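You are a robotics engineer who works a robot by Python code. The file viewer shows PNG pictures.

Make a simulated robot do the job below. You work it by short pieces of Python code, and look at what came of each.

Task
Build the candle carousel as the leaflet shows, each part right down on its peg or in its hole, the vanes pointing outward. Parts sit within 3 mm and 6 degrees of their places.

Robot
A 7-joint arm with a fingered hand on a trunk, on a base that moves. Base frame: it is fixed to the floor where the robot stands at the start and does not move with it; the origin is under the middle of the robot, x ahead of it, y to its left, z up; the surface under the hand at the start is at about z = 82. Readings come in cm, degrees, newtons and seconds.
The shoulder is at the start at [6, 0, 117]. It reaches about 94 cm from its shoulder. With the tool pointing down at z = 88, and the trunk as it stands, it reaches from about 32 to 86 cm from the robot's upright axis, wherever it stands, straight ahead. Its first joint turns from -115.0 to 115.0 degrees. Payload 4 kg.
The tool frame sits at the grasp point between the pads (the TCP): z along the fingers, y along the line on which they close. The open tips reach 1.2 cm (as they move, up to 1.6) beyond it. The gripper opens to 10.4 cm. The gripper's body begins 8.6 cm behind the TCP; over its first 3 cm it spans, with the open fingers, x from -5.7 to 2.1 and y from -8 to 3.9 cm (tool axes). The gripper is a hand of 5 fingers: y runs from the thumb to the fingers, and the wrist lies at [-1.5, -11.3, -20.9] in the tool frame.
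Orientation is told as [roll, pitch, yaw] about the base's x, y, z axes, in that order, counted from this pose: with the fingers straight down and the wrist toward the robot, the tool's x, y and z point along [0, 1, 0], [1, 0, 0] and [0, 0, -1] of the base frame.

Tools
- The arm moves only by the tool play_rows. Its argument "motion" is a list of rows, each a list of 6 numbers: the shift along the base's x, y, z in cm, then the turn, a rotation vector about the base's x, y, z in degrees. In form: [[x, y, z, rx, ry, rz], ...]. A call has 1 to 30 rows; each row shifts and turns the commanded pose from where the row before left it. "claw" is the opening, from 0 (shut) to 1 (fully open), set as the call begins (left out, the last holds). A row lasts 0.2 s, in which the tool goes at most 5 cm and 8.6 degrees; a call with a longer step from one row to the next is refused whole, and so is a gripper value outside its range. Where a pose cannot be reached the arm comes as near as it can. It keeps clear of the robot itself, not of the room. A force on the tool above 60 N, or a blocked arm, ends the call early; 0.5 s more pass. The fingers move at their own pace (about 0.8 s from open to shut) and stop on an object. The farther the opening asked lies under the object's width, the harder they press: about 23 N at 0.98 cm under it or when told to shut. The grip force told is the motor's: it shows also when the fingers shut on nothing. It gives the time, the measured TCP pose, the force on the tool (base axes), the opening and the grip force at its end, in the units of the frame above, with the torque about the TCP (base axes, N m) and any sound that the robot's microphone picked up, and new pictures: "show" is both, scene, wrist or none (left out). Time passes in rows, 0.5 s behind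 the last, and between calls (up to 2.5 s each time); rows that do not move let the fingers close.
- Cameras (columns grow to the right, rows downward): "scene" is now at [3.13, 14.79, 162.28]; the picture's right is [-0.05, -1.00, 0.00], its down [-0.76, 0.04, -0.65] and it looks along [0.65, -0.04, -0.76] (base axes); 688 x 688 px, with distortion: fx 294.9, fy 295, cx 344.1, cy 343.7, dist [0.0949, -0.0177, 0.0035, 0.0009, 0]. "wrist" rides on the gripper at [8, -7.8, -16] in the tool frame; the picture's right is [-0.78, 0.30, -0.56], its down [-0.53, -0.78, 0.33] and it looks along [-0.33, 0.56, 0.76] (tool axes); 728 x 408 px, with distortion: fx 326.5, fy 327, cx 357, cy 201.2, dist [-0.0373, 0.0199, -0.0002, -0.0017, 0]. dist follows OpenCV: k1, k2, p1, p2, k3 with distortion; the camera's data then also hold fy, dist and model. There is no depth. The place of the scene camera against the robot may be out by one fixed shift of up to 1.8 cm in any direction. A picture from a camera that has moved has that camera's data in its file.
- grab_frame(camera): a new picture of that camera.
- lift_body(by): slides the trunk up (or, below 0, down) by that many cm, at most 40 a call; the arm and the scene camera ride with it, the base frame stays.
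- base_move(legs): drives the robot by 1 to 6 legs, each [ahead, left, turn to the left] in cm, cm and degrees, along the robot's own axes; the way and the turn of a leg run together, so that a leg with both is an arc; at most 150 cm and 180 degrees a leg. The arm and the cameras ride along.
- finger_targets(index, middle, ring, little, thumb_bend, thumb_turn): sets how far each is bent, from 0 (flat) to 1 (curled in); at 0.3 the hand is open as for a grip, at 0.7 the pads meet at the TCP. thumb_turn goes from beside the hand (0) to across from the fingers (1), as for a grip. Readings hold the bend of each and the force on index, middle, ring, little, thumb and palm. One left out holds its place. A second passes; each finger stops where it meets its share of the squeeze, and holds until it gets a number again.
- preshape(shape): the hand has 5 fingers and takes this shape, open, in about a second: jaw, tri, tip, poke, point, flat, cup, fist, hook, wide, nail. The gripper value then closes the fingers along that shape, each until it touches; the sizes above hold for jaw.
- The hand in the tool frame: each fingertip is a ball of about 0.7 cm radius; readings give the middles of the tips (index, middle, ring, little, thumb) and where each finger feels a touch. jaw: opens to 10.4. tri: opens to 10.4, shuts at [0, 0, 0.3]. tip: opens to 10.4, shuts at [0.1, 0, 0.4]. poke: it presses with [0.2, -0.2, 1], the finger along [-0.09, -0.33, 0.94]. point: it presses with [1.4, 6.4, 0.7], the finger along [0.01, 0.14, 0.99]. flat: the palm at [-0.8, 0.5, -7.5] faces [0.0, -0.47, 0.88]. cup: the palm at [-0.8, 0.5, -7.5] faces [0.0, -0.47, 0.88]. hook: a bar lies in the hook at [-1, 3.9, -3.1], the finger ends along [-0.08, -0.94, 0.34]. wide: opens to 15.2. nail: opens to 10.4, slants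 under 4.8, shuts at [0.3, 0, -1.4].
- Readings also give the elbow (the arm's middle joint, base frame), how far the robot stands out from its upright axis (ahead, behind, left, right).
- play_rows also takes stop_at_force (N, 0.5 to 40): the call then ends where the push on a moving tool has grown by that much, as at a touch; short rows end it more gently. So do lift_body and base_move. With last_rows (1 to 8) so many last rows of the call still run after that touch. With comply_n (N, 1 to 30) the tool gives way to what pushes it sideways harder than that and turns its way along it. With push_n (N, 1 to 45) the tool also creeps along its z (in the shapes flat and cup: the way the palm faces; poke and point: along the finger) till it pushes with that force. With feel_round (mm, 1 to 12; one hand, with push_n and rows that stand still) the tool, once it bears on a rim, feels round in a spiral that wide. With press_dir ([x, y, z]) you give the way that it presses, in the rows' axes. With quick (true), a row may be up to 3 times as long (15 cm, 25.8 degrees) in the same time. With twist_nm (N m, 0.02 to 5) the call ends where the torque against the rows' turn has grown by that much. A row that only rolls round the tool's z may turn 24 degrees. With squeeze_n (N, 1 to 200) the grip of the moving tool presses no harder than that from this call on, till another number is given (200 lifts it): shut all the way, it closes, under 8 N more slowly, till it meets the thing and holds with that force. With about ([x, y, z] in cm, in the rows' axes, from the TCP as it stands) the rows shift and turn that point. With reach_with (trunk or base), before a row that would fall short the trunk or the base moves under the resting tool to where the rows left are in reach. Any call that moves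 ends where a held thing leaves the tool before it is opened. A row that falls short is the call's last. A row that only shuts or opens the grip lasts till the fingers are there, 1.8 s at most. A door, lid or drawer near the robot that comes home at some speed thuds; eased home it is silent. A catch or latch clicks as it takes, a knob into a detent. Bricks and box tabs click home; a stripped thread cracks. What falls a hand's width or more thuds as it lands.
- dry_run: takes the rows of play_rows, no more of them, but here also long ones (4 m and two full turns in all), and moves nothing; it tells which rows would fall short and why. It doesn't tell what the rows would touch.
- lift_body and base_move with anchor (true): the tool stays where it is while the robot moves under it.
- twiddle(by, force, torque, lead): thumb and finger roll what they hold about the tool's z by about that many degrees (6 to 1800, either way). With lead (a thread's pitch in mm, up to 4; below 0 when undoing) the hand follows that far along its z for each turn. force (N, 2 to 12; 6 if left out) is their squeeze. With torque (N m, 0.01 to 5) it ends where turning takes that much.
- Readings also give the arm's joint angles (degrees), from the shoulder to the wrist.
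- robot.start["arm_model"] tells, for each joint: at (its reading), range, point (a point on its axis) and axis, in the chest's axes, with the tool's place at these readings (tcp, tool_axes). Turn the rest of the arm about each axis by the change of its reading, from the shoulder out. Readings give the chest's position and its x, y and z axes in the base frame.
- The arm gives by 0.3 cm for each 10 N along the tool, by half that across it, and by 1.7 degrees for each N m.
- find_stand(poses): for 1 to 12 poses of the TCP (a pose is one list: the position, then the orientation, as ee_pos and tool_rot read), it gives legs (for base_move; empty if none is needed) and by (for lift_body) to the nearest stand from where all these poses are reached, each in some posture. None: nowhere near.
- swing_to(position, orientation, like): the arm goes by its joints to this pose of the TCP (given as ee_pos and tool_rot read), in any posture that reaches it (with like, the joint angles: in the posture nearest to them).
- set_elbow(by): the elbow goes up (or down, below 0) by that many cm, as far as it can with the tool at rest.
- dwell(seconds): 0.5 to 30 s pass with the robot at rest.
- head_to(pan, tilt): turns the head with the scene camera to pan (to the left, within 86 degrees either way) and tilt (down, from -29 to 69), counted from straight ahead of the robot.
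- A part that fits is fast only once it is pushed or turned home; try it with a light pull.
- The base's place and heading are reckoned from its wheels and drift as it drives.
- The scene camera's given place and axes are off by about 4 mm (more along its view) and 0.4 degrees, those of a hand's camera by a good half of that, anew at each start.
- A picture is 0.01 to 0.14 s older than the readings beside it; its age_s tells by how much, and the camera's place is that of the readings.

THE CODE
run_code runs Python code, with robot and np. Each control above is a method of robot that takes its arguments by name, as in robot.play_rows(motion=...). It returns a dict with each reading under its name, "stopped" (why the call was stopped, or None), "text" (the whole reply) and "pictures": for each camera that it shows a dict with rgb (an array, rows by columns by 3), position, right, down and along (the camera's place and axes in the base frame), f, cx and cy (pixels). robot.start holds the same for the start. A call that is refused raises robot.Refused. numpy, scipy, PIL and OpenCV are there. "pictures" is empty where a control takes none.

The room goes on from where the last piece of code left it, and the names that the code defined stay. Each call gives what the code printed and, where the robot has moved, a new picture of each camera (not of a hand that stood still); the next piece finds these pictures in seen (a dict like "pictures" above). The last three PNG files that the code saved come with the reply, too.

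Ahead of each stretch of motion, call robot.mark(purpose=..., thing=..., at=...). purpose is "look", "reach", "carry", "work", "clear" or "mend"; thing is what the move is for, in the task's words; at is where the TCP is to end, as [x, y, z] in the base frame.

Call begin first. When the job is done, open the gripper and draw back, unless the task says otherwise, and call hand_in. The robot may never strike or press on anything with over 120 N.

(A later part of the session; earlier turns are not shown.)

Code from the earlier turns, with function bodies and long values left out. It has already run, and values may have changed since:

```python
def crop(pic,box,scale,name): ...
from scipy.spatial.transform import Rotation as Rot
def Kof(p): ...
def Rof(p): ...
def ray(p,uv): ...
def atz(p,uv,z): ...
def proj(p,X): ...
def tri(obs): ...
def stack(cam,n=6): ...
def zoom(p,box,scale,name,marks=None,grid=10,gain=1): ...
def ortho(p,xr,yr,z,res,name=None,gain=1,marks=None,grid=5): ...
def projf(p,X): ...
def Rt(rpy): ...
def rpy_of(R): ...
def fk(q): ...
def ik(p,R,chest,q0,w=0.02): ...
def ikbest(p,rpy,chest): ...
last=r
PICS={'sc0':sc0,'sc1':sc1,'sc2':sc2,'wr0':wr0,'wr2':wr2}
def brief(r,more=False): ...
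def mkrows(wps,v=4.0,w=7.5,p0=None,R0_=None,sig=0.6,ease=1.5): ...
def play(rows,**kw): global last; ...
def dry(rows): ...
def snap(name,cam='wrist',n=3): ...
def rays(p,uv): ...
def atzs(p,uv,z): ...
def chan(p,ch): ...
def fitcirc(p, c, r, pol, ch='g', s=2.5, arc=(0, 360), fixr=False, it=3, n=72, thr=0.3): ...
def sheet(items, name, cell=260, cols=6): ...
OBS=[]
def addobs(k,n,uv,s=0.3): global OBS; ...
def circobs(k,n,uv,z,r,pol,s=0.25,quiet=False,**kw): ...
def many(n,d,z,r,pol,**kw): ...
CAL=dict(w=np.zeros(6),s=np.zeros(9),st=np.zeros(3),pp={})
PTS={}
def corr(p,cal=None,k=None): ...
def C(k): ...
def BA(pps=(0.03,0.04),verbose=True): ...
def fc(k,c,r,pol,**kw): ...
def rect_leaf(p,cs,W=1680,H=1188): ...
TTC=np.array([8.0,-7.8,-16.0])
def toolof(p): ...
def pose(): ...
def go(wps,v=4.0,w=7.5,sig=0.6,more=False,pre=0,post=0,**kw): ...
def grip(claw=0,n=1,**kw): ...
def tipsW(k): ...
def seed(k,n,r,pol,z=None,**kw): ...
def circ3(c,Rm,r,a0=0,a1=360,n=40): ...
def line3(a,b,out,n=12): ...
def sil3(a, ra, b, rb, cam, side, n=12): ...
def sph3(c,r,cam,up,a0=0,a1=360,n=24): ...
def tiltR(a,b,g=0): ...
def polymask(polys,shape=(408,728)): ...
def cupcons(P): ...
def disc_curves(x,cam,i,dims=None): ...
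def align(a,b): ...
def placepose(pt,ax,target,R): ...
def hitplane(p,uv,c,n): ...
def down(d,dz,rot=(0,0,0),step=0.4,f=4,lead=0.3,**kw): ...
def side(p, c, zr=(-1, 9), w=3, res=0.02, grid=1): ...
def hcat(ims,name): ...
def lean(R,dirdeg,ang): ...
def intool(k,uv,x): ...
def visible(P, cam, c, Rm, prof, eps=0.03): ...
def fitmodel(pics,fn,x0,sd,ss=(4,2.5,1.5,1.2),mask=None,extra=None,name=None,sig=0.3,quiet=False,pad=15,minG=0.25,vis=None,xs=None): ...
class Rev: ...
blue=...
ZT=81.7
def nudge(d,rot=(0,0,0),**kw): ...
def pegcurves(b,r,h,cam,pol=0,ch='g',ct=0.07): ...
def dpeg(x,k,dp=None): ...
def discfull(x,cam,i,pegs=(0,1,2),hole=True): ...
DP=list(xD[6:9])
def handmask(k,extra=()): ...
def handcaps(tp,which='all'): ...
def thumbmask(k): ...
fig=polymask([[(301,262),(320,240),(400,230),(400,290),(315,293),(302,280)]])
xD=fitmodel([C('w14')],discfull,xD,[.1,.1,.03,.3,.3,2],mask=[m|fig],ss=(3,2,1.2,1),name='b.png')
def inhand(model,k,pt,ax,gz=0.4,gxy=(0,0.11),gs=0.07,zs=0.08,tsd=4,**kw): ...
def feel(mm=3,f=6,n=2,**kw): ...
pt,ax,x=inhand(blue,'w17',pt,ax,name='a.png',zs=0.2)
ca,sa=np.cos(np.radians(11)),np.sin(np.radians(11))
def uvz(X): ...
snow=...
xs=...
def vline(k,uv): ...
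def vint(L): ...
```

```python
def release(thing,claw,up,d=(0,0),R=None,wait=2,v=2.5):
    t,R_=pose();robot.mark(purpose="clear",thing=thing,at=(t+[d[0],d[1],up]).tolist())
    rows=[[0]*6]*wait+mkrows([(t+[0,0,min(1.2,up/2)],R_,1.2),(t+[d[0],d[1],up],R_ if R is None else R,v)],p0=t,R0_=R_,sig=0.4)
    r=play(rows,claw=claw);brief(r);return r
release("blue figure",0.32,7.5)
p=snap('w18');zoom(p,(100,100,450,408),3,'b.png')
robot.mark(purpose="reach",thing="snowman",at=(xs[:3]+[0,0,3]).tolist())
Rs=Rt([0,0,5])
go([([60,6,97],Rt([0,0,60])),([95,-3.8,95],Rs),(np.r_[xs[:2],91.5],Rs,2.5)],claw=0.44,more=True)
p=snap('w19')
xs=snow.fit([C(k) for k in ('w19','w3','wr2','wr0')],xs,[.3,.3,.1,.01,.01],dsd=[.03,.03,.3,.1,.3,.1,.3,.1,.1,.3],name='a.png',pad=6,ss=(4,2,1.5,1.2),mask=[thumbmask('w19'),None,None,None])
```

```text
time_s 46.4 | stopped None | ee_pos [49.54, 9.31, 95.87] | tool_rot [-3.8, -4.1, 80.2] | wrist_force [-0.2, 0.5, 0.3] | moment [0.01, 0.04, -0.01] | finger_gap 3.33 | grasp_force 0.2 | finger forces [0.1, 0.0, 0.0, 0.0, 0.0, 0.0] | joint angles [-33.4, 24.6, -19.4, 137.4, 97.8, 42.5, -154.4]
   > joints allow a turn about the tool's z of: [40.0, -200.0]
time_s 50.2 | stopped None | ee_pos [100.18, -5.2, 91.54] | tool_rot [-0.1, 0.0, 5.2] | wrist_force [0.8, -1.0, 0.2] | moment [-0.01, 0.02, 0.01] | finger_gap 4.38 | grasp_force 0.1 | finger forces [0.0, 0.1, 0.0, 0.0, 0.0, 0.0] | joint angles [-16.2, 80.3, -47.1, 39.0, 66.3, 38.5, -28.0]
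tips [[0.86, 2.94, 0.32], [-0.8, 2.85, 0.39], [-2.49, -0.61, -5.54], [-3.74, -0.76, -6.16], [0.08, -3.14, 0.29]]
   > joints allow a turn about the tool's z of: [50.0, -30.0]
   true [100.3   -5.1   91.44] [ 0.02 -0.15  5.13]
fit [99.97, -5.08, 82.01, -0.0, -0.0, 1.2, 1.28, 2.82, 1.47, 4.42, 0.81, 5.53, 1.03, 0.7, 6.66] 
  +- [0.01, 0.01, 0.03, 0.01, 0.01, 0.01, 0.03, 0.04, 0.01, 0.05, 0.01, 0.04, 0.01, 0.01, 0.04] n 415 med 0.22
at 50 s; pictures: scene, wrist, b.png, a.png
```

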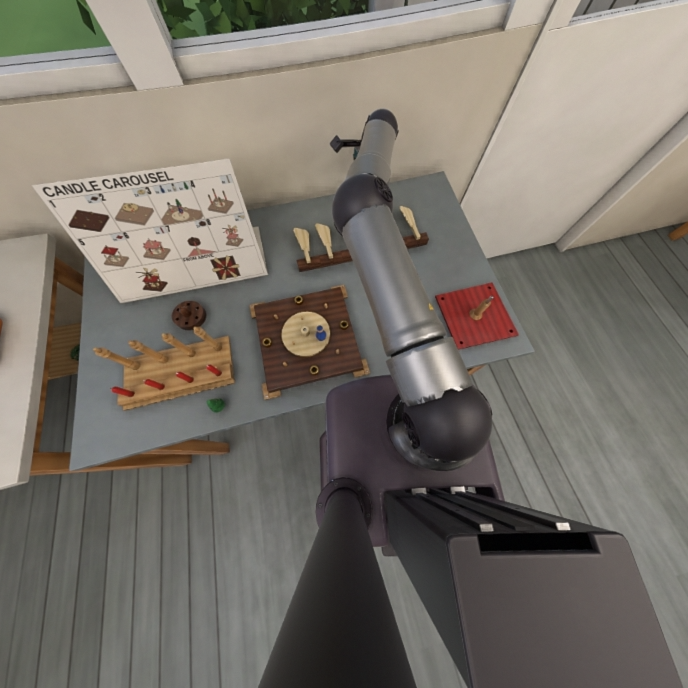

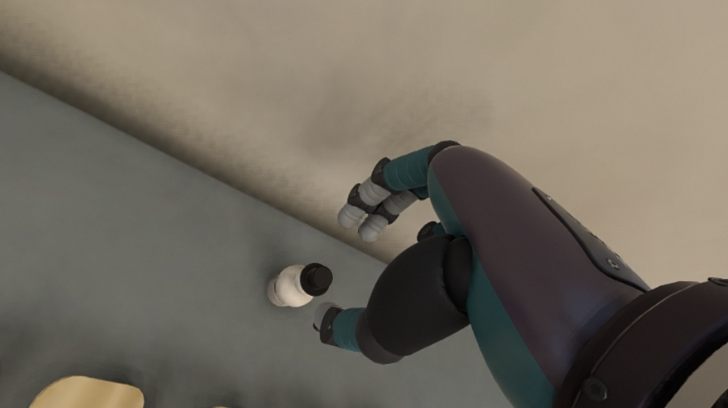

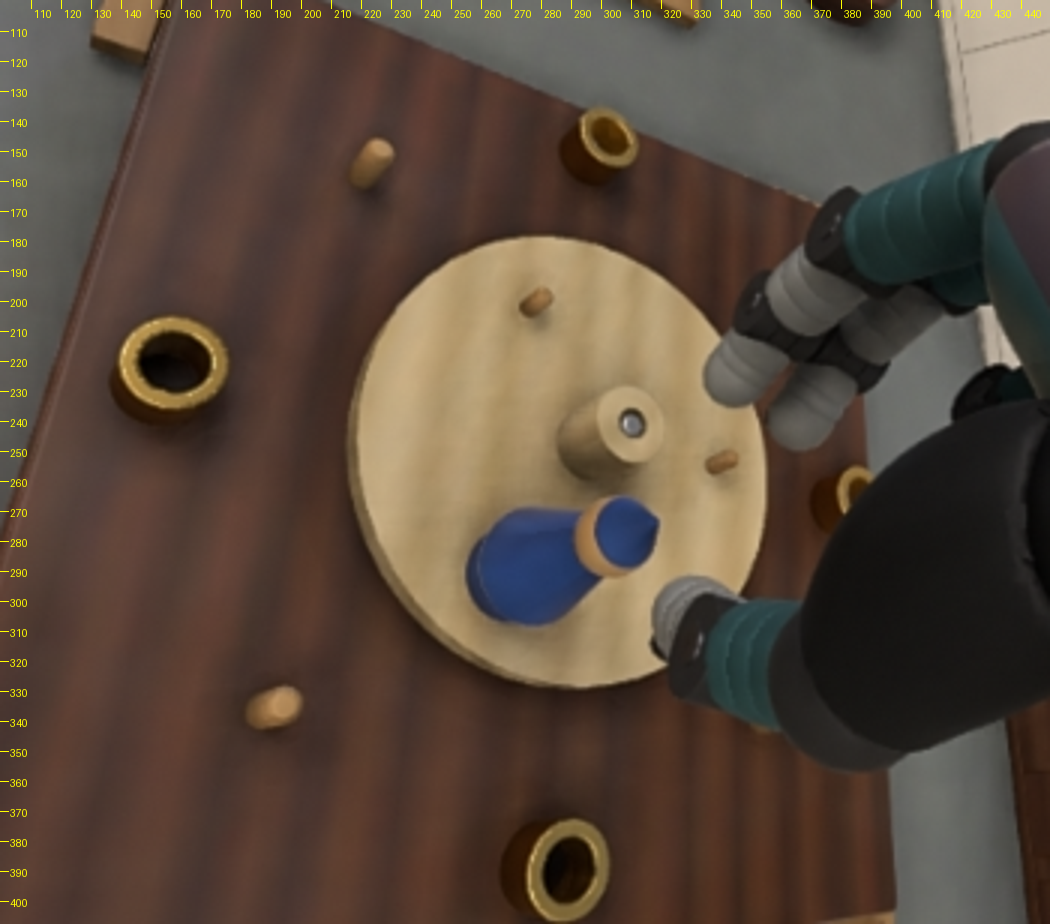

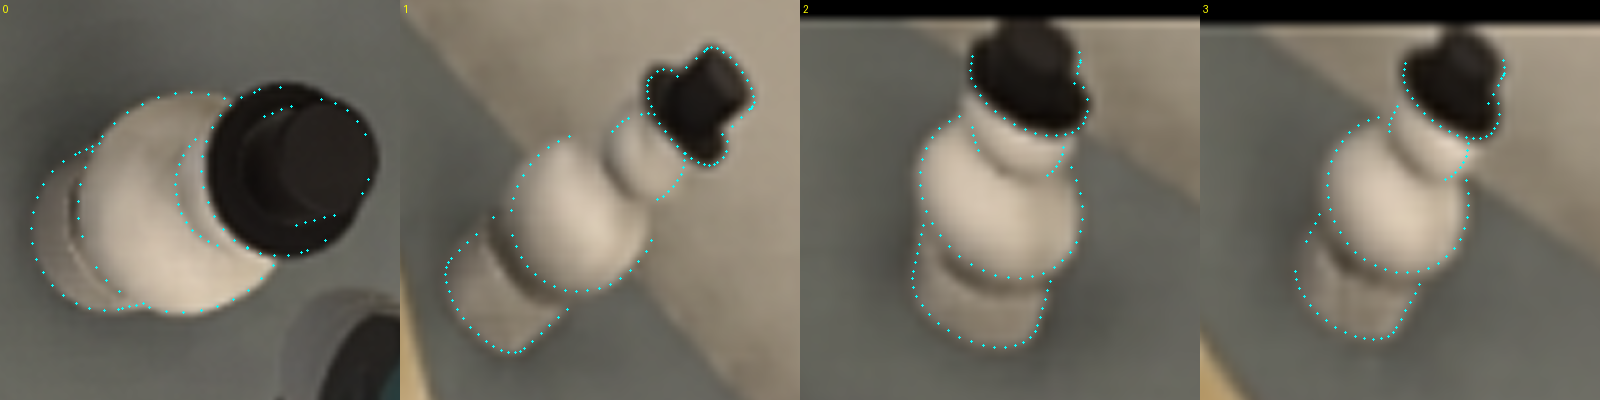

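```python
snow.d=np.array([1.23,1.28,2.8,1.47,4.55,0.9,5.55,1.04,0.68,6.7])
xs=snow.fit([C('w19')],[100.0,-5.1,81.92,0,0],[.3,.3,.01,.01,.01],ss=(2.5,1.5,1.2),mask=[thumbmask('w19')])
tg=xs[:3]+[0,0,2.72]-Rs@[0,0.11,0.38]
go([(tg+[0,0,3],Rs,2.5),(tg,Rs,1.5)])
p=snap('w20')
xs=snow.fit([C('w20')],xs,[.3,.3,.01,.01,.01],dsd=[.03,.03,.1,.1,.3,.1,.1,.1,.1,.3],name='a.png',pad=25,ss=(4,2,1.5,1.2),mask=[thumbmask('w20')])
t,R=toolof(p);print(R.T@(xs[:3]+[0,0,snow.d[2]]-t))
```

```text
fit [100.02, -5.14, 81.92, 0.0, -0.0] 
  +- [0.01, 0.01, 0.01, 0.01, 0.01] n 112 med 0.26
time_s 51.6 | stopped None | ee_pos [99.91, -5.06, 84.98] | tool_rot [-0.1, 0.0, 4.8] | wrist_force [-0.1, -0.2, 0.5] | moment [-0.02, -0.01, -0.06] | finger_gap 4.38 | grasp_force 0.0 | finger forces [0.0, 0.0, 0.1, 0.0, 0.0, 0.0] | joint angles [-15.3, 86.9, -46.6, 36.3, 69.2, 34.2, -28.7]
   > joints allow a turn about the tool's z of: [50.0, -30.0]
   true [100.03  -5.25  85.04] [-0.07 -0.    4.77]
fit [100.05, -5.3, 81.92, 0.0, -0.0, 1.25, 1.28, 2.7, 1.5, 4.74, 0.97, 5.61, 1.09, 0.72, 6.75] 
  +- [0.02, 0.02, 0.01, 0.01, 0.01, 0.01, 0.03, 0.04, 0.01, 0.07, 0.02, 0.04, 0.01, 0.02, 0.05] n 96 med 0.14
[-0.04  0.02  0.42]
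at 52 s; pictures: scene, wrist, a.png
```

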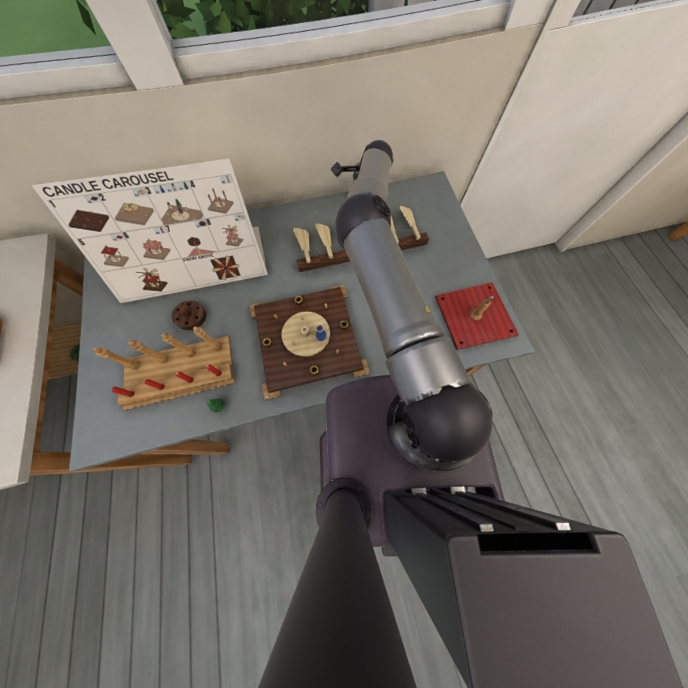

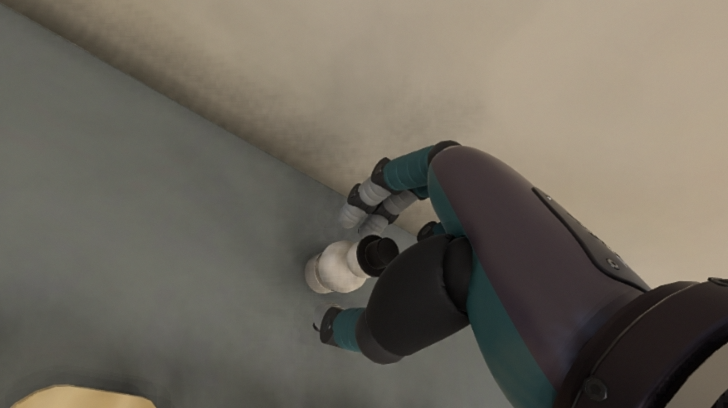

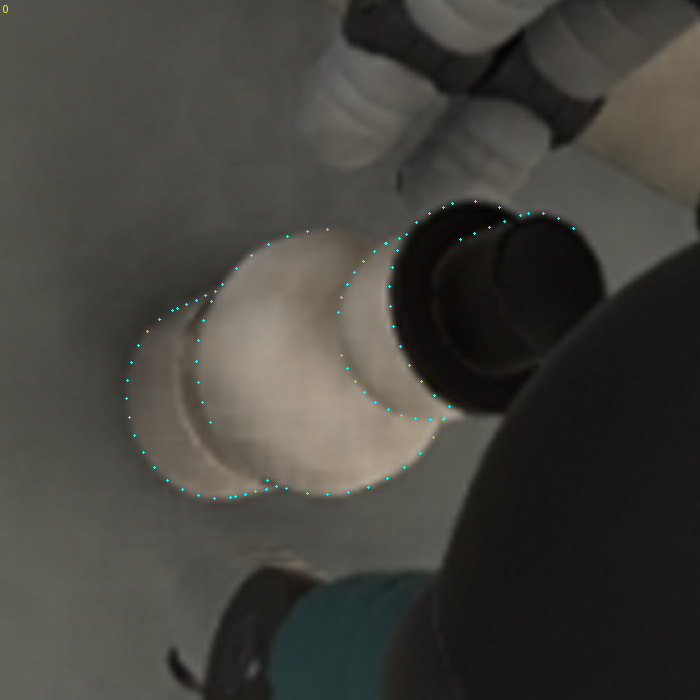

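```python
grip(0,squeeze_n=12)
p=snap('w21');t,R=toolof(p)
pt=R.T@(xs[:3]-t);ax=R.T@[0,0,1.]
pt,ax,x=inhand(snow,'w21',pt,ax,name='a.png',zs=0.05)
CH=np.array(last['chest position'])
def iky(P,yaws,q0=(-30,35,0,130,70,40,-140)):
    for y in yaws:
        q,e=ik(P,Rt([0,0,y]) if np.ndim(y)==0 else y,CH,np.array(q0,float));print(P,y if np.ndim(y)==0 else rpy_of(y),np.round(q),round(e,2))
iky([47.8,16.6,89],(70,90,110,130,150))
iky([55,14.4,89],(70,90,110,130))
iky([33.3,36.5,85],(90,110,130,150))
```

```text
time_s 53.1 | stopped None | ee_pos [99.89, -5.08, 84.93] | tool_rot [-0.1, 0.0, 4.8] | wrist_force [-1.2, 0.4, -0.3] | moment [-0.01, -0.01, 0.01] | finger_gap 2.32 | grasp_force 12.0 | finger forces [5.0, 4.5, 0.0, 0.0, 9.5, 0.0] | joint angles [-15.3, 86.9, -46.5, 36.3, 69.2, 34.2, -28.7]
tips [[0.94, 1.72, 0.38], [-0.89, 1.8, 0.35], [-2.47, -0.69, -5.79], [-3.66, -0.84, -6.36], [0.02, -1.94, 0.3]]
   > mean force: [0.07, 0.32, 0.19]
   > touch: [[0.87, 1.39, 0.42], [-0.58, 1.39, 0.31], -, -, [0.01, -1.34, 0.34]]
   > joints allow a turn about the tool's z of: [50.0, -30.0]
   true [100.    -5.27  85.  ] [-0.06  0.02  4.76]
fit [100.17, -5.26, 81.94, -0.06, -0.3] 
  +- [0.02, 0.02, 0.04, 0.19, 0.22] n 79 med 0.11
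in tool [-0.    0.17  3.06] axis [ 0.03 -0.31] grip off [-0.    0.04]
[47.8, 16.6, 89] 70 [ -36.   38.   -1.  133.  136.   30. -169.] 0.0
[47.8, 16.6, 89] 90 [ -30.   40.    0.  127.  102.   32. -158.] 0.0
[47.8, 16.6, 89] 110 [ -29.   42.    0.  120.   75.   38. -150.] 0.0
[47.8, 16.6, 89] 130 [ -30.   44.    0.  113.   55.   46. -148.] 0.0
[47.8, 16.6, 89] 150 [ -32.   47.    0.  106.   41.   55. -150.] 0.0
[55, 14.4, 89] 70 [ -24.   40.    0.  124.  114.   28. -156.] 0.0
[55, 14.4, 89] 90 [ -22.   43.    0.  117.   83.   34. -145.] 0.0
[55, 14.4, 89] 110 [ -21.   45.    0.  110.   61.   43. -142.] 0.0
[55, 14.4, 89] 130 [ -23.   48.    0.  102.   46.   53. -143.] 0.0
[33.3, 36.5, 85] 90 [ -72.   50.    0.  113.  149.   21. -166.] 0.0
[33.3, 36.5, 85] 110 [ -67.   52.    0.  108.  108.   26. -147.] 0.0
[33.3, 36.5, 85] 130 [ -64.   54.    0.  101.   78.   34. -136.] 0.0
[33.3, 36.5, 85] 150 [ -64.   57.    0.   93.   58.   45. -134.] 0.0
at 53 s; pictures: scene, wrist, a.png
```

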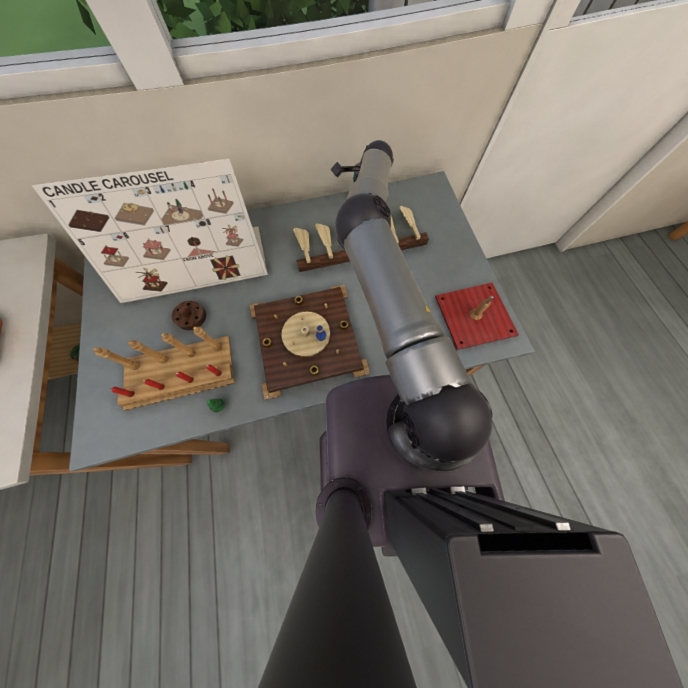

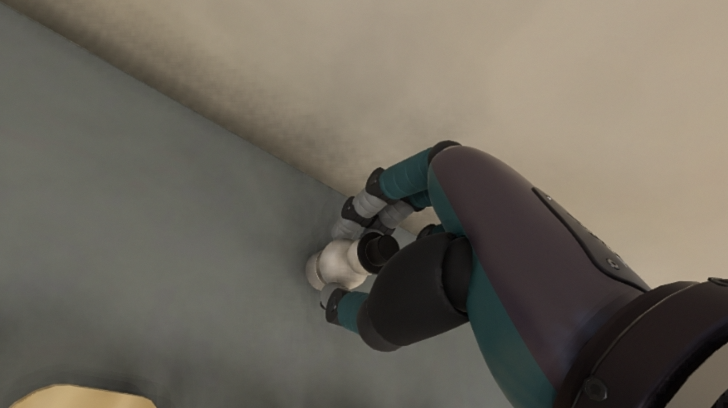

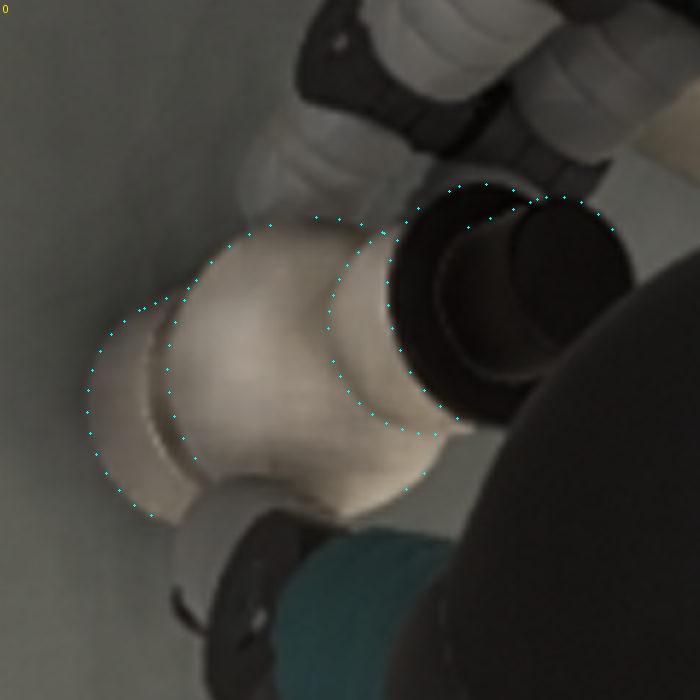

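```python
from scipy.spatial import cKDTree
def cylpts(c,r,h,r1=None,st=0.3):
    r1=r if r1 is None else r1;out=[]
    for z in np.linspace(0,h,max(2,int(h/st)+1)):
        rr=r+(r1-r)*z/max(h,1e-6);a=np.linspace(0,2*np.pi,max(6,int(2*np.pi*rr/st)),endpoint=False);out.append(np.c_[rr*np.cos(a),rr*np.sin(a),0*a+z])
    for rr in np.arange(0,r1,st):
        a=np.linspace(0,2*np.pi,max(1,int(2*np.pi*rr/st)),endpoint=False);out.append(np.c_[rr*np.cos(a),rr*np.sin(a),0*a+h])
    return np.concatenate(out)+np.array(c)
def quadpts(o,a,b,st=0.4):
    o,a,b=map(np.array,(o,a,b));s,t=np.meshgrid(np.linspace(0,1,int(np.linalg.norm(a)/st)+2),np.linspace(0,1,int(np.linalg.norm(b)/st)+2));return o+s.reshape(-1,1)*a+t.reshape(-1,1)*b
def revpts(m,c):
    pr=m.prof(m.d)[::10];pr=pr[pr[:,1]>0];a=np.linspace(0,2*np.pi,20,endpoint=False)
    return np.concatenate([np.c_[r*np.cos(a),r*np.sin(a),0*a+z] for z,r in pr])+np.array(c)
U=np.array([ca,sa,0]);V=np.array([-sa,ca,0]);Z=np.array([0,0,1.])
OB={}
def setob(n,P): OB[n]=cKDTree(P)
setob('leaflet',quadpts([72.6,25.4,82.2],V*42,[14.5,2.8,26.3]))
setob('blue',revpts(blue,[49.45,9.2,86.1]))
setob('boss',cylpts([50.78,13.4,86.1],1.1,2.4))
def handsph(tp):
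    S=[]
    for a,b,ra,rb in handcaps(tp)+[(TTC+[.3,-.5,-.7],TTC+[.3,-.5,-.71],2.1,2.1),(TTC,np.array([0,-8,-16.5]),.8,.8)]:
        for s in np.linspace(0,1,max(2,int(np.linalg.norm(b-a)/0.7))): S.append(np.r_[a+(b-a)*s,ra+(rb-ra)*s])
    return np.array(S)
def tipsfor(g): h=g/2+0.72;return np.array([[.9,h,.36],[-.9,h,.36],[-2.5,-.6,-5.8],[-3.6,-.8,-6.3],[0,-h-.08,.28]])
def clear(t,R,gap,held=None,skip=()):
    S=handsph(tipsfor(gap))
    if held is not None: S=np.r_[S,held]
    W=t+S[:,:3]@R.T;out={}
    for n,tr in OB.items():
        if n in skip: continue
        d=tr.query(W,distance_upper_bound=12)[0]-S[:,3];out[n]=d.min()
    return out
def pathclear(wps,gap,held=None,skip=(),v=4.0,w=7.5,sig=0.6,start=None):
    t,R=start or pose();rows=mkrows(wps,v,w,p0=t,R0_=R,sig=sig);best={}
    for i,x in enumerate(rows):
        for k in range(3):
            t=t+np.array(x[:3])/3;R=Rot.from_rotvec(np.radians(x[3:])/3).as_matrix()@R
            for n,d in clear(t,R,gap,held,skip).items():
                if d<best.get(n,(99,))[0]: best[n]=(round(float(d),2),i)
    print('rows',len(rows),'clear',{k:b for k,b in best.items() if b[0]<5})
    if start is None: print(dry(rows)['text'].split('fingertips')[0])
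    return rows
def heldsph(pt,ax,L,r): return np.array([np.r_[pt+ax*s,r] for s in np.linspace(r,L,6)])
its=[]
for n in ('cN','cL','cR'): seed('w18',n,0.74,1,s=0.4,quiet=True)
its=[];_=BA(pps=(0.05,0.08),verbose=False)
xD=fitmodel([C('w18')],lambda x,c,i:discfull(x,c,i,pegs=(0,1)),xD,[.1,.1,.05,1,1,5],mask=[handmask('w18')],ss=(4,2,1.2,1))
xq=blue.fit([C('w18')],[*dpeg(xD,2),0,0],[.3,.3,.01,2,2],mask=[thumbmask('w18')]);print(dpeg(xD,2))
tgt=dpeg(xD,1);tg,Rg=placepose(pt,ax,tgt+[0,0,DP[2]+2.7],125)
robot.mark(purpose="carry",thing="snowman onto its peg on the disc",at=(tg-[0,0,DP[2]+2.7]).tolist())
t,R=pose()
wps=[(t+[-0.3,0,8],R,3),([90,-1,95.5],20),([68,13,96.5],80),(tg+[1.5,0.5,3],Rg),(tg,Rg,1.5)]
_=pathclear(wps,2.3,heldsph(pt,ax,6,1.4))
print(clear(tg-[0,0,3.75],Rg,3.8))
```

```text
cost 26.2 nres 348 npar 177
w [ 0.14 -0.08  0.39  0.07  0.15 -0.18] +- [0.13 0.08 0.16 0.1  0.09 0.09]
s [ 0.06 -0.04 -0.2  -0.25 -0.08  0.39  0.87 -0.35  0.73] st [ 0.13 -0.21 -0.02]
fit [50.75, 13.45, 88.53, 0.14, -0.1, 12.29] 
  +- [0.01, 0.01, 0.03, 0.18, 0.17, 0.2] n 171 med 0.10
fit [49.49, 9.29, 86.13, 0.63, -0.95] 
  +- [0.01, 0.01, 0.01, 0.18, 0.18] n 122 med 0.18
[49.43  9.3  86.14]
rows 25 clear {'boss': (2.96, 24), 'blue': (3.93, 24)}
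every row is in reach

{'leaflet': np.float64(inf), 'blue': np.float64(2.600904351731077), 'boss': np.float64(-0.08174863260226273)}
at 53 s; pictures: scene, wrist
```

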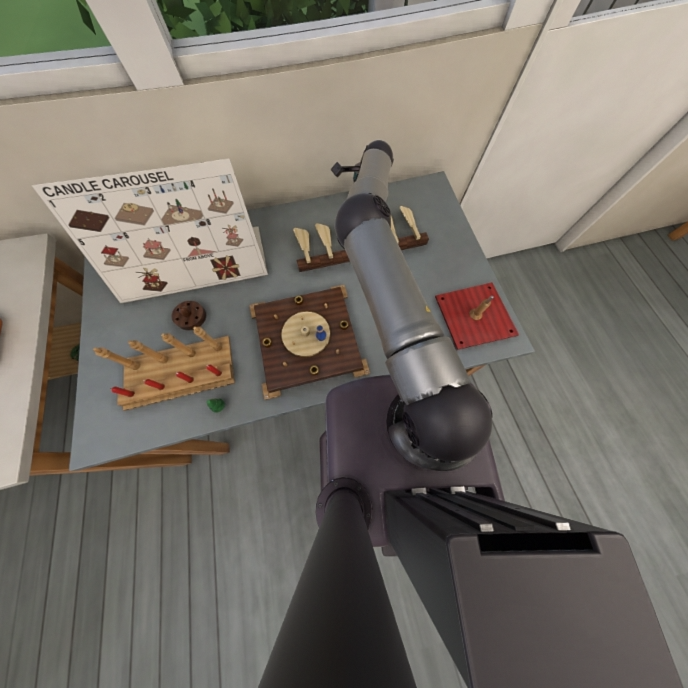

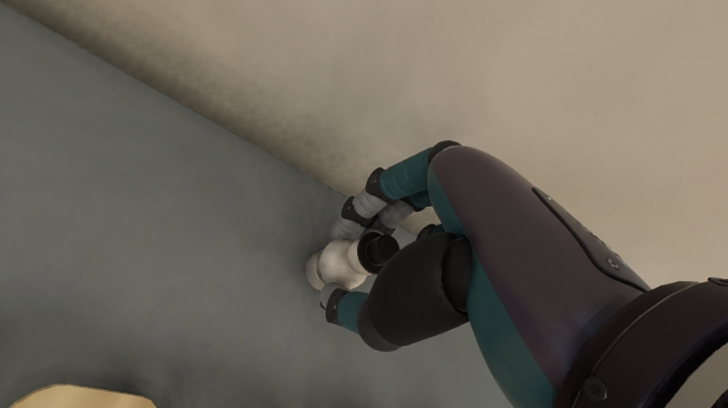

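```python
for y in (90,100,105,160):
    a,b=placepose(pt,ax,tgt,y);print(y,clear(a,b,3.8))
tg,Rg=placepose(pt,ax,tgt+[0,0,DP[2]+2.7],100)
wps=[(t+[-0.3,0,8],R,3),([90,-1,95.5],20),([68,13,96.8],70),(tg+[1.5,0.5,3],Rg),(tg,Rg,1.5)]
_=pathclear(wps,2.3,heldsph(pt,ax,6,1.4))
go(wps,more=True)
p=snap('w22');zoom(p,(130,130,450,408),4,'c.png',gain=1.2)
```

```text
90 {'leaflet': np.float64(inf), 'blue': np.float64(2.253152505355809), 'boss': np.float64(1.1692201197720589)}
100 {'leaflet': np.float64(inf), 'blue': np.float64(2.100776396937347), 'boss': np.float64(0.7070532813773898)}
105 {'leaflet': np.float64(inf), 'blue': np.float64(2.111329374176202), 'boss': np.float64(0.4994388347148364)}
160 {'leaflet': np.float64(inf), 'blue': np.float64(4.5494352132609155), 'boss': np.float64(0.5273050473028611)}
rows 22 clear {'blue': (3.64, 21), 'boss': (2.96, 21)}
every row is in reach

time_s 57.9 | stopped None | ee_pos [47.7, 16.64, 93.23] | tool_rot [0.2, 0.5, 100.0] | wrist_force [-0.4, -0.3, 0.2] | moment [-0.05, 0.0, -0.01] | finger_gap 2.2 | grasp_force 12.6 | finger forces [5.4, 5.5, 0.0, 0.0, 10.1, 0.0] | joint angles [-40.1, 33.1, -12.1, 124.6, 81.4, 40.9, -142.1]
tips [[0.94, 1.72, 0.38], [-0.89, 1.8, 0.35], [-2.51, -0.48, -6.59], [-3.73, -0.66, -7.1], [0.02, -1.94, 0.3]]
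   > touch: [[0.72, 1.3, 0.41], [-0.66, 1.46, 0.41], -, -, [0.06, -1.35, 0.42]]
   > joints allow a turn about the tool's z of: [80.0, -180.0]
   true [47.77 16.65 93.2 ] [  0.19   0.53 100.  ]
at 58 s; pictures: scene, wrist, c.png
```

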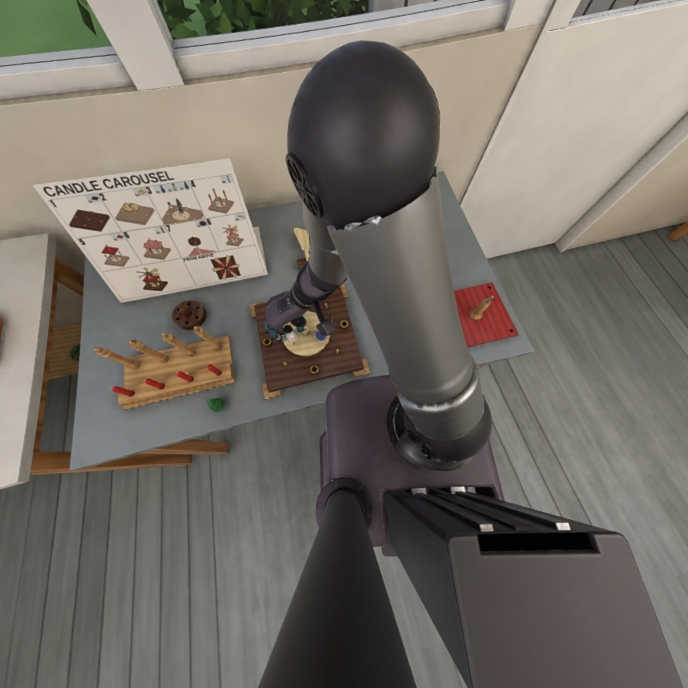

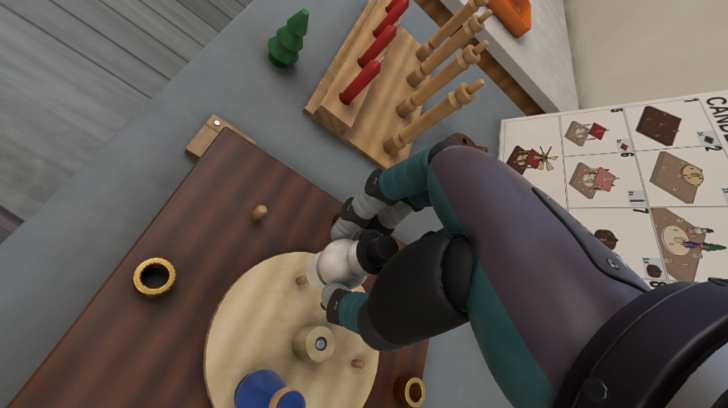

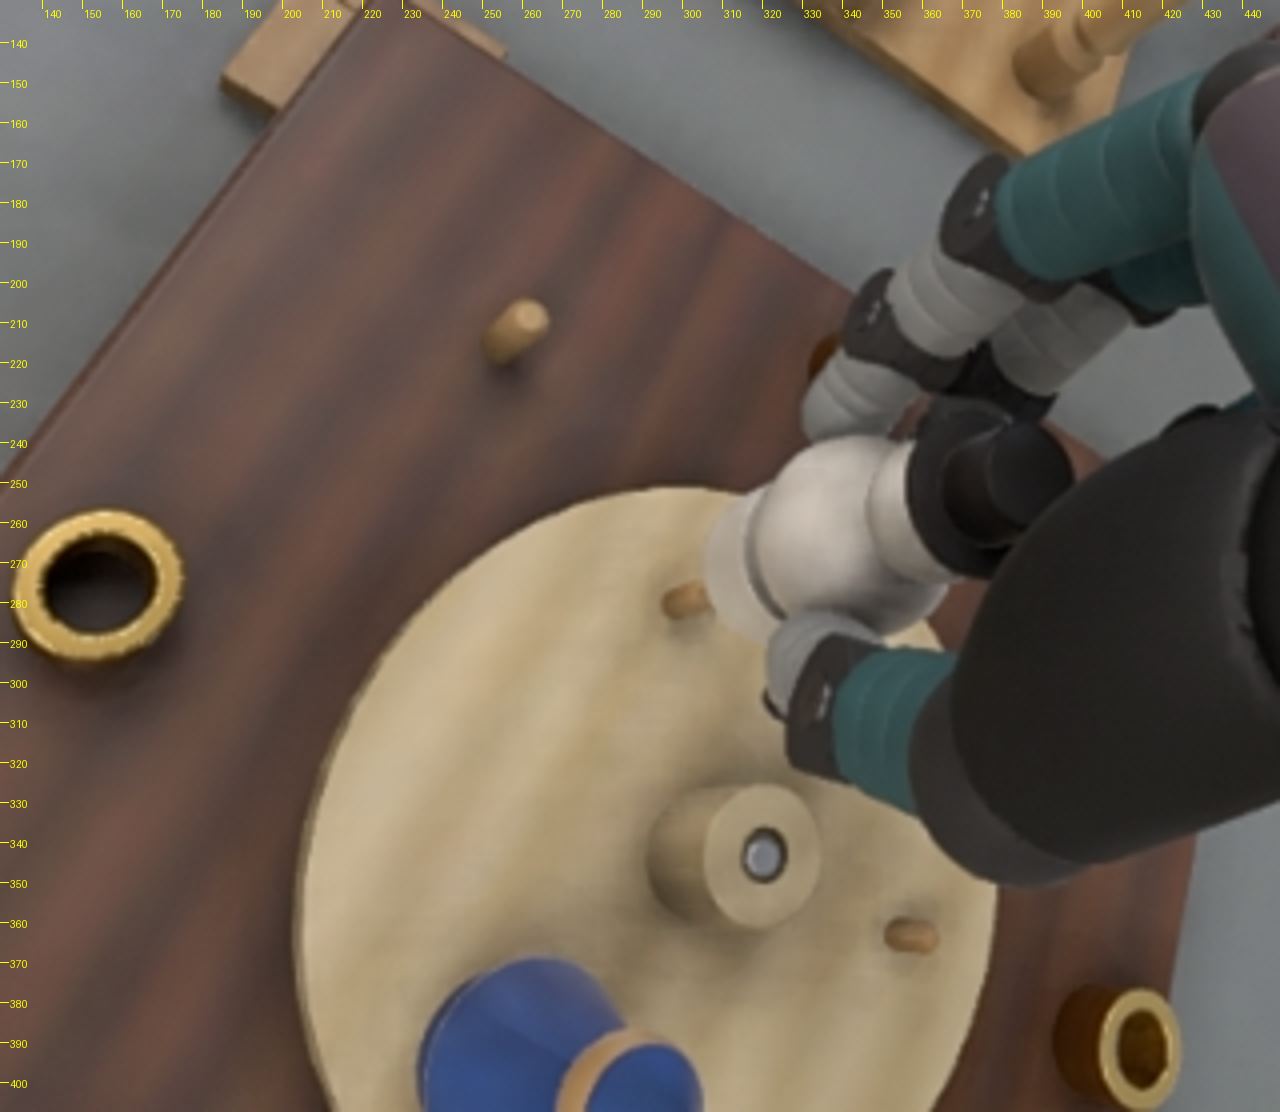

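```python
def regpic(k,names=('cN','cL','cR','cF'),extra=None):
    global its
    m=handmask(k);used=[]
    if extra is not None: m=m|extra
    for n in names:
        c=circ3(PTS[n],np.eye(3),0.85,n=16)[0];u=projf(C(k),c)
        if (u[:,0]<3).any() or (u[:,1]<3).any() or (u[:,0]>724).any() or (u[:,1]>404).any(): continue
        if m[u[:,1].round().astype(int),u[:,0].round().astype(int)].any(): continue
        o=seed(k,n,0.74,1,s=0.4,quiet=True)
        if o is not None and o['rms']>0.3: OBS.pop();continue
        if o is not None: used.append(n)
    its=[];return used
print(regpic('w22'))
_=BA(pps=(0.05,0.08),verbose=False);print(CAL['pp']['w22'])
figS=polymask([[(303,262),(320,238),(400,225),(400,295),(315,293),(304,280)]])
xD=fitmodel([C('w22')],lambda x,c,i:discfull(x,c,i,pegs=(0,1)),xD,[.1,.1,.02,.3,.3,3],mask=[handmask('w22')|figS],ss=(3,2,1.2,1),name='a.png')
pt0=pt.copy()
pt,ax,x=inhand(snow,'w22',pt0,ax,name='b.png',zs=0.05)
tgt=dpeg(xD,1);print(tgt,x)
```

```text
['cN', 'cF']
cost 26.7 nres 358 npar 183
w [ 0.14 -0.08  0.4   0.08  0.14 -0.17] +- [0.13 0.08 0.16 0.1  0.09 0.09]
s [ 0.06 -0.04 -0.2  -0.25 -0.09  0.39  0.85 -0.36  0.73] st [ 0.12 -0.21 -0.02]
[ 0.   -0.02 -0.02 -0.03  0.02 -0.  ]
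fit [50.77, 13.49, 88.52, 0.15, -0.08, 12.15] 
  +- [0.01, 0.01, 0.02, 0.2, 0.14, 0.17] n 130 med 0.10
fit [47.75, 16.73, 90.13, 0.22, -0.4] 
  +- [0.02, 0.02, 0.04, 0.22, 0.2] n 77 med 0.17
in tool [-0.    0.1   3.07] axis [ 0.62 -0.68] grip off [ 0.03 -0.04]
[47.84 16.73 86.15] [47.75 16.73 90.13  0.22 -0.4 ]
at 58 s; pictures: a.png, b.png
```

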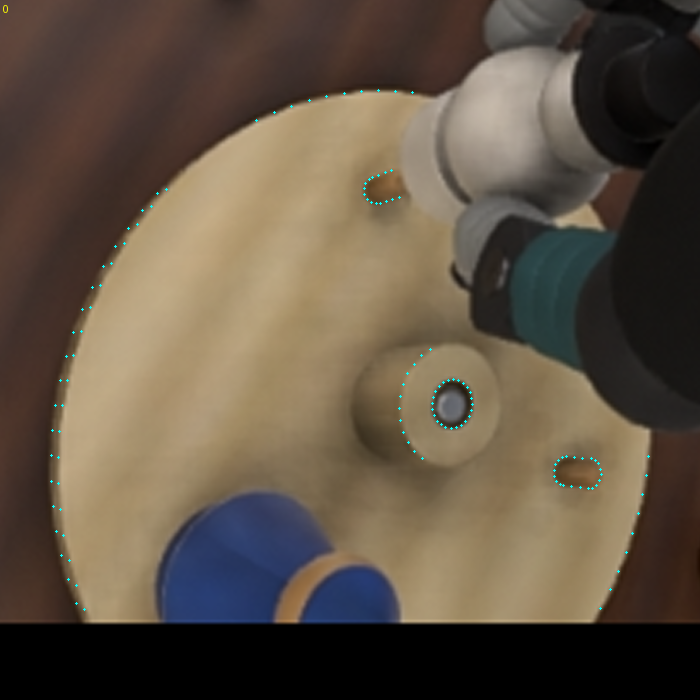

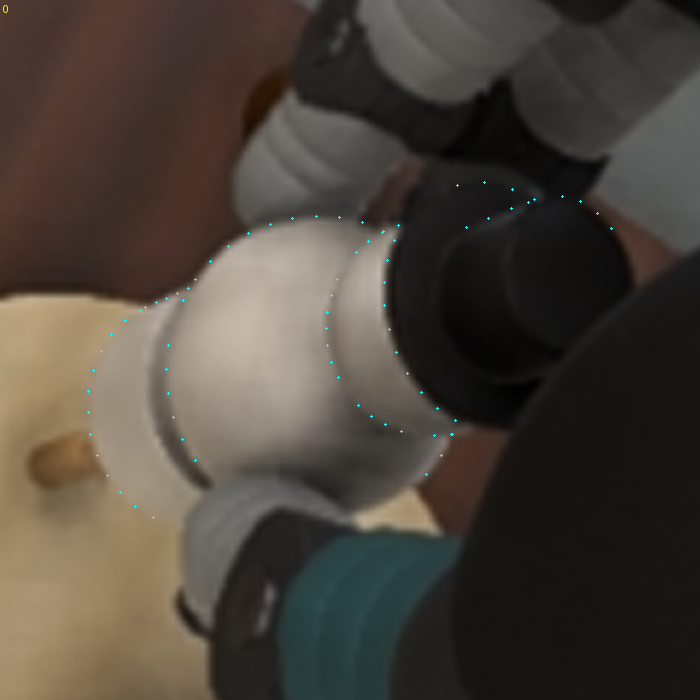

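```python
def rel(dp,dR=None,n=1):
    rv=np.zeros(3) if dR is None else Rot.from_matrix(dR).as_rotvec(degrees=True)
    return [[*map(float,np.array(dp)/n),*map(float,rv/n)]]*n
def tohover(k,pt,ax,target,yawfix=0,n=3):
    # step from the pose of picture k so that the part's point comes to target, upright
    t,R=toolof(PICS[k]);Rz=Rot.from_euler('z',yawfix,degrees=True).as_matrix()
    tg,Rg=placepose(pt,ax,target,Rz@R);d=tg-t;dR=Rg@R.T
    rows=rel([d[0],d[1],d[2]*0.4],dR)+rel([0,0,d[2]*0.4])+rel([0,0,d[2]*0.2])
    r=play(rows);brief(r);t2,R2=pose();print('   asked',d,'moved',t2-t,'rot err',Rot.from_matrix(R2@Rg.T).as_rotvec(degrees=True))
tohover('w22',pt,ax,tgt+[0,0,DP[2]+0.3])
p=snap('w23');print(regpic('w23'))
xD2=fitmodel([C('w23')],lambda x,c,i:discfull(x,c,i,pegs=(0,)),xD,[.15,.15,.05,.1,.1,0.2],mask=[handmask('w23')|figS],ss=(3,2,1.2,1),name='a.png')
pt,ax,x=inhand(snow,'w23',pt0,ax,zs=0.05)
print(dpeg(xD2,1),x)
```

```text
time_s 59.0 | stopped None | ee_pos [47.71, 16.49, 90.46] | tool_rot [0.4, 0.5, 100.0] | wrist_force [0.6, 0.0, -0.2] | moment [0.02, -0.01, 0.02] | finger_gap 2.14 | grasp_force 11.7 | finger forces [5.7, 5.6, 0.0, 0.0, 10.1, 0.1] | joint angles [-38.4, 38.0, -10.4, 124.0, 86.3, 40.3, -148.4]
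   > touch: [[0.76, 1.3, 0.44], [-0.55, 1.31, 0.4], -, -, [-0.09, -1.43, 0.39]]
   > joints allow a turn about the tool's z of: [90.0, -180.0]
   asked [ 0.12  0.02 -2.64] moved [-0.05 -0.23 -2.6 ] rot err [ 0.18 -0.21  0.04]
['cN']
fit [50.72, 13.48, 88.6, 0.16, -0.1, 12.17] 
  +- [0.01, 0.01, 0.02, 0.1, 0.08, 0.14] n 108 med 0.10
fit [47.71, 16.53, 87.54, 1.45, 0.91] 
  +- [0.02, 0.02, 0.04, 0.21, 0.2] n 72 med 0.17
in tool [-0.03  0.13  3.06] axis [-0.26 -2.12] grip off [-0.04 -0.08]
[47.79 16.73 86.23] [47.71 16.53 87.54  1.45  0.91]
at 59 s; pictures: scene, wrist, a.png
```

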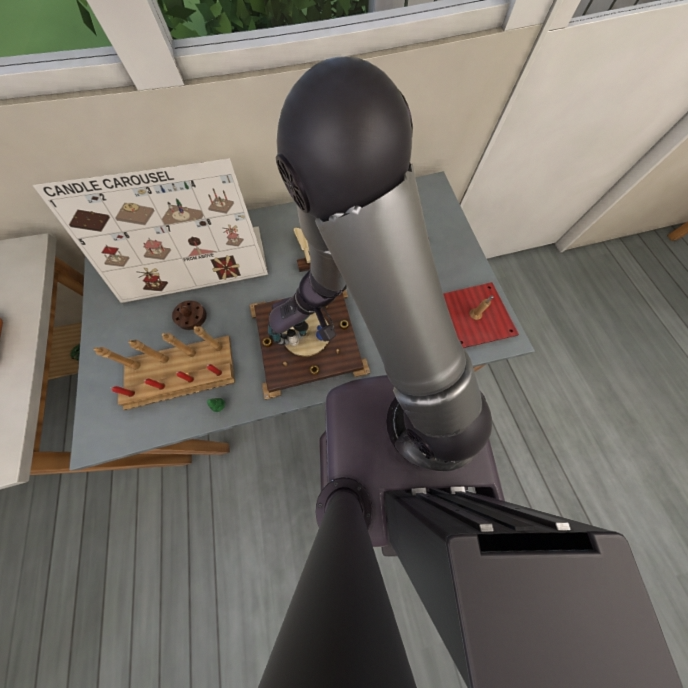

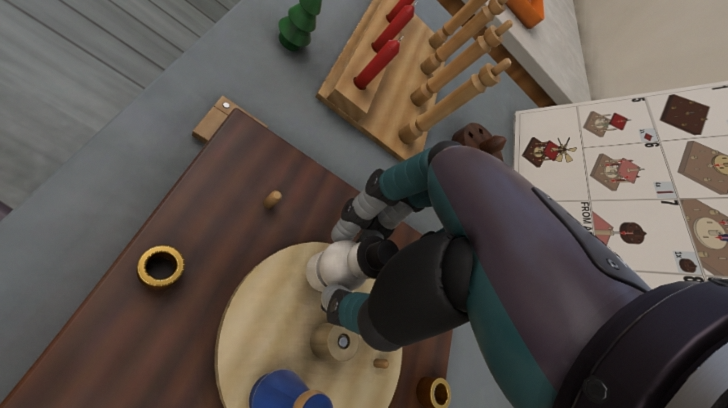

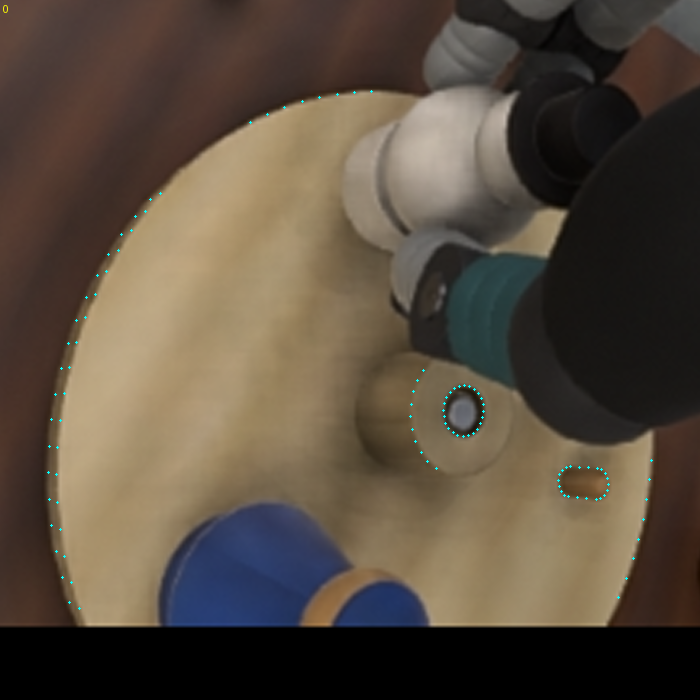

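```python
def fix(k,pt,ax,target,yawfix=0):
    t,R=toolof(PICS[k]);Rz=Rot.from_euler('z',yawfix,degrees=True).as_matrix()
    tg,Rg=placepose(pt,ax,target,Rz@R);d=tg-t
    r=play(rel(d,Rg@R.T));t2,R2=pose();e=t2+R2@pt-target
    print('   asked',d,'moved',t2-t,'point err',e,'rot err',Rot.from_matrix(R2@Rg.T).as_rotvec(degrees=True),r['wrist_force']);return e
tgt=dpeg(xD2,1)
e=fix('w23',pt,ax,tgt+[0,0,DP[2]+0.15])
p=snap('w24')
xD2=fitmodel([C('w24')],lambda x,c,i:discfull(x,c,i,pegs=(0,)),xD,[.15,.15,.05,.1,.1,0.2],mask=[handmask('w24')|figS],ss=(3,2,1.2,1))
pt,ax,x=inhand(snow,'w24',pt0,ax,zs=0.05)
print(dpeg(xD2,1),x)
```

```text
asked [ 0.03  0.27 -0.12] moved [-0.03  0.4  -0.29] point err [-0.06  0.12 -0.18] rot err [-0.19  0.1  -0.03] [-0.3, 0.5, -0.2]
fit [50.74, 13.51, 88.53, 0.15, -0.08, 12.2] 
  +- [0.01, 0.01, 0.02, 0.1, 0.08, 0.14] n 110 med 0.10
fit [47.73, 16.85, 87.25, -0.15, 0.1] 
  +- [0.02, 0.02, 0.04, 0.2, 0.19] n 76 med 0.18
in tool [-0.03  0.14  3.06] axis [-0.26 -2.16] grip off [-0.05 -0.08]
[47.81 16.75 86.15] [47.73 16.85 87.25 -0.15  0.1 ]
at 60 s; pictures: scene, wrist
```

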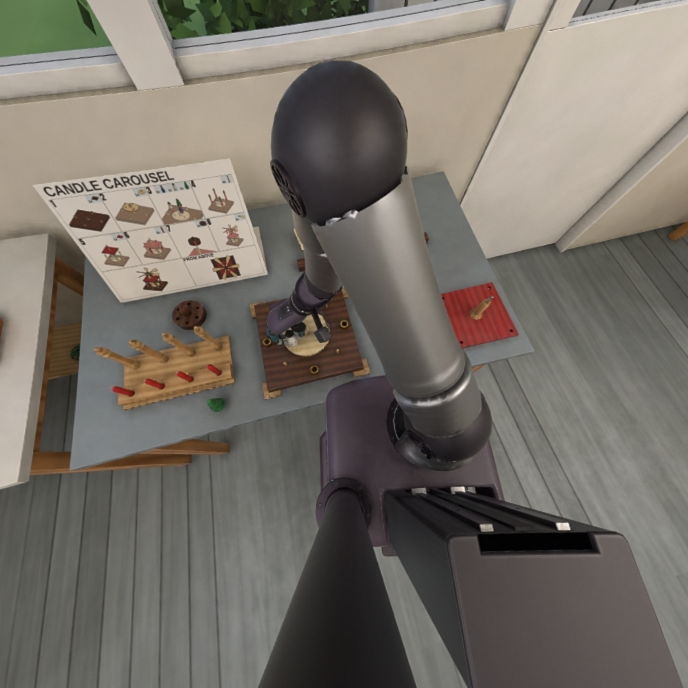

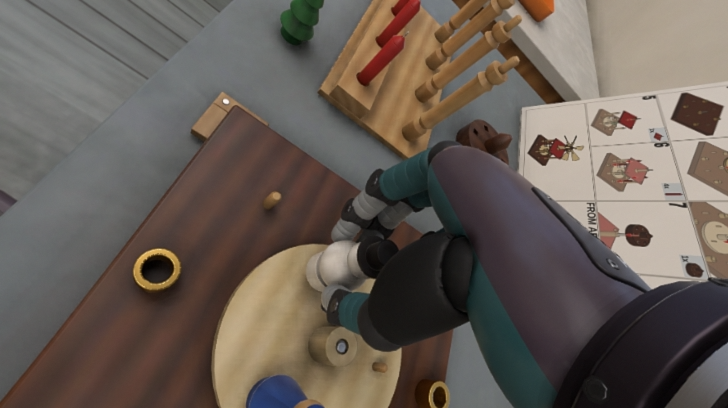

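```python
def insert(err,gap,f=3.5,mm=3,push=6,tol=0.35,step=0.25,over=0.5):
    t0,_=pose();r=down(err,gap+over,step=step,lead=0.05,f=f);t,_=pose()
    left=gap-(t0[2]-t[2]);print('left',round(left,2))
    if left>tol:
        r=feel(mm,push);t,_=pose();left=gap-(t0[2]-t[2]);print('left',round(left,2))
    return left
left=insert([0.07,-0.07],87.25-86.15)
p=snap('w25')
xD2=fitmodel([C('w25')],lambda x,c,i:discfull(x,c,i,pegs=(0,)),xD,[.15,.15,.05,2,2,4],mask=[handmask('w25')|figS],ss=(5,3,1.2,1),name='a.png')
pt,ax,x=inhand(snow,'w25',pt0,ax,zs=0.15,name='b.png')
print(dpeg(xD2,1),x)
```

```text
time_s 62.2 | stopped stopped in row 8: the force on the tool changed by as much as was asked; the commanded pose now lies on the row's line, as far along as the tool got | ee_pos [47.91, 16.81, 88.91] | tool_rot [-0.1, 2.4, 100.1] | wrist_force [0.4, 0.2, 0.7] | moment [0.01, 0.04, 0.02] | finger_gap 2.15 | grasp_force 12.2 | finger forces [5.8, 5.7, 0.1, 0.1, 11.1, 0.0] | joint angles [-39.1, 40.5, -9.4, 122.8, 88.4, 37.6, -149.7]
tips [[0.9, 1.7, 0.4], [-0.87, 1.7, 0.45], [-2.51, -0.48, -6.59], [-3.73, -0.66, -7.1], [-0.01, -1.93, 0.31]]
   > touch: [[0.87, 1.33, 0.4], [-0.6, 1.21, 0.32], -, -, [0.01, -1.5, 0.4]]
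   > joints allow a turn about the tool's z of: [50.0, -180.0]
   > stopped in row 8: the force on the tool changed by as much as was asked; the commanded pose now lies on the row's line, as far along as the tool got
   true [47.9  16.75 88.81] [ -0.12   2.43 100.02] moved [ 0.21 -0.08 -1.5 ]
left -0.4
fit [50.64, 13.44, 88.45, -1.23, -1.34, 10.77] 
  +- [0.01, 0.01, 0.02, 0.35, 0.15, 0.23] n 99 med 0.12
fit [47.94, 16.76, 85.68, -1.37, -0.64] 
  +- [0.02, 0.03, 0.08, 0.26, 0.22] n 69 med 0.12
in tool [-0.03  0.13  3.12] axis [ 0.27 -0.97] grip off [-0.02 -0.02]
[47.85 16.7  85.94] [47.94 16.76 85.68 -1.37 -0.64]
at 62 s; pictures: scene, wrist, a.png, b.png
```

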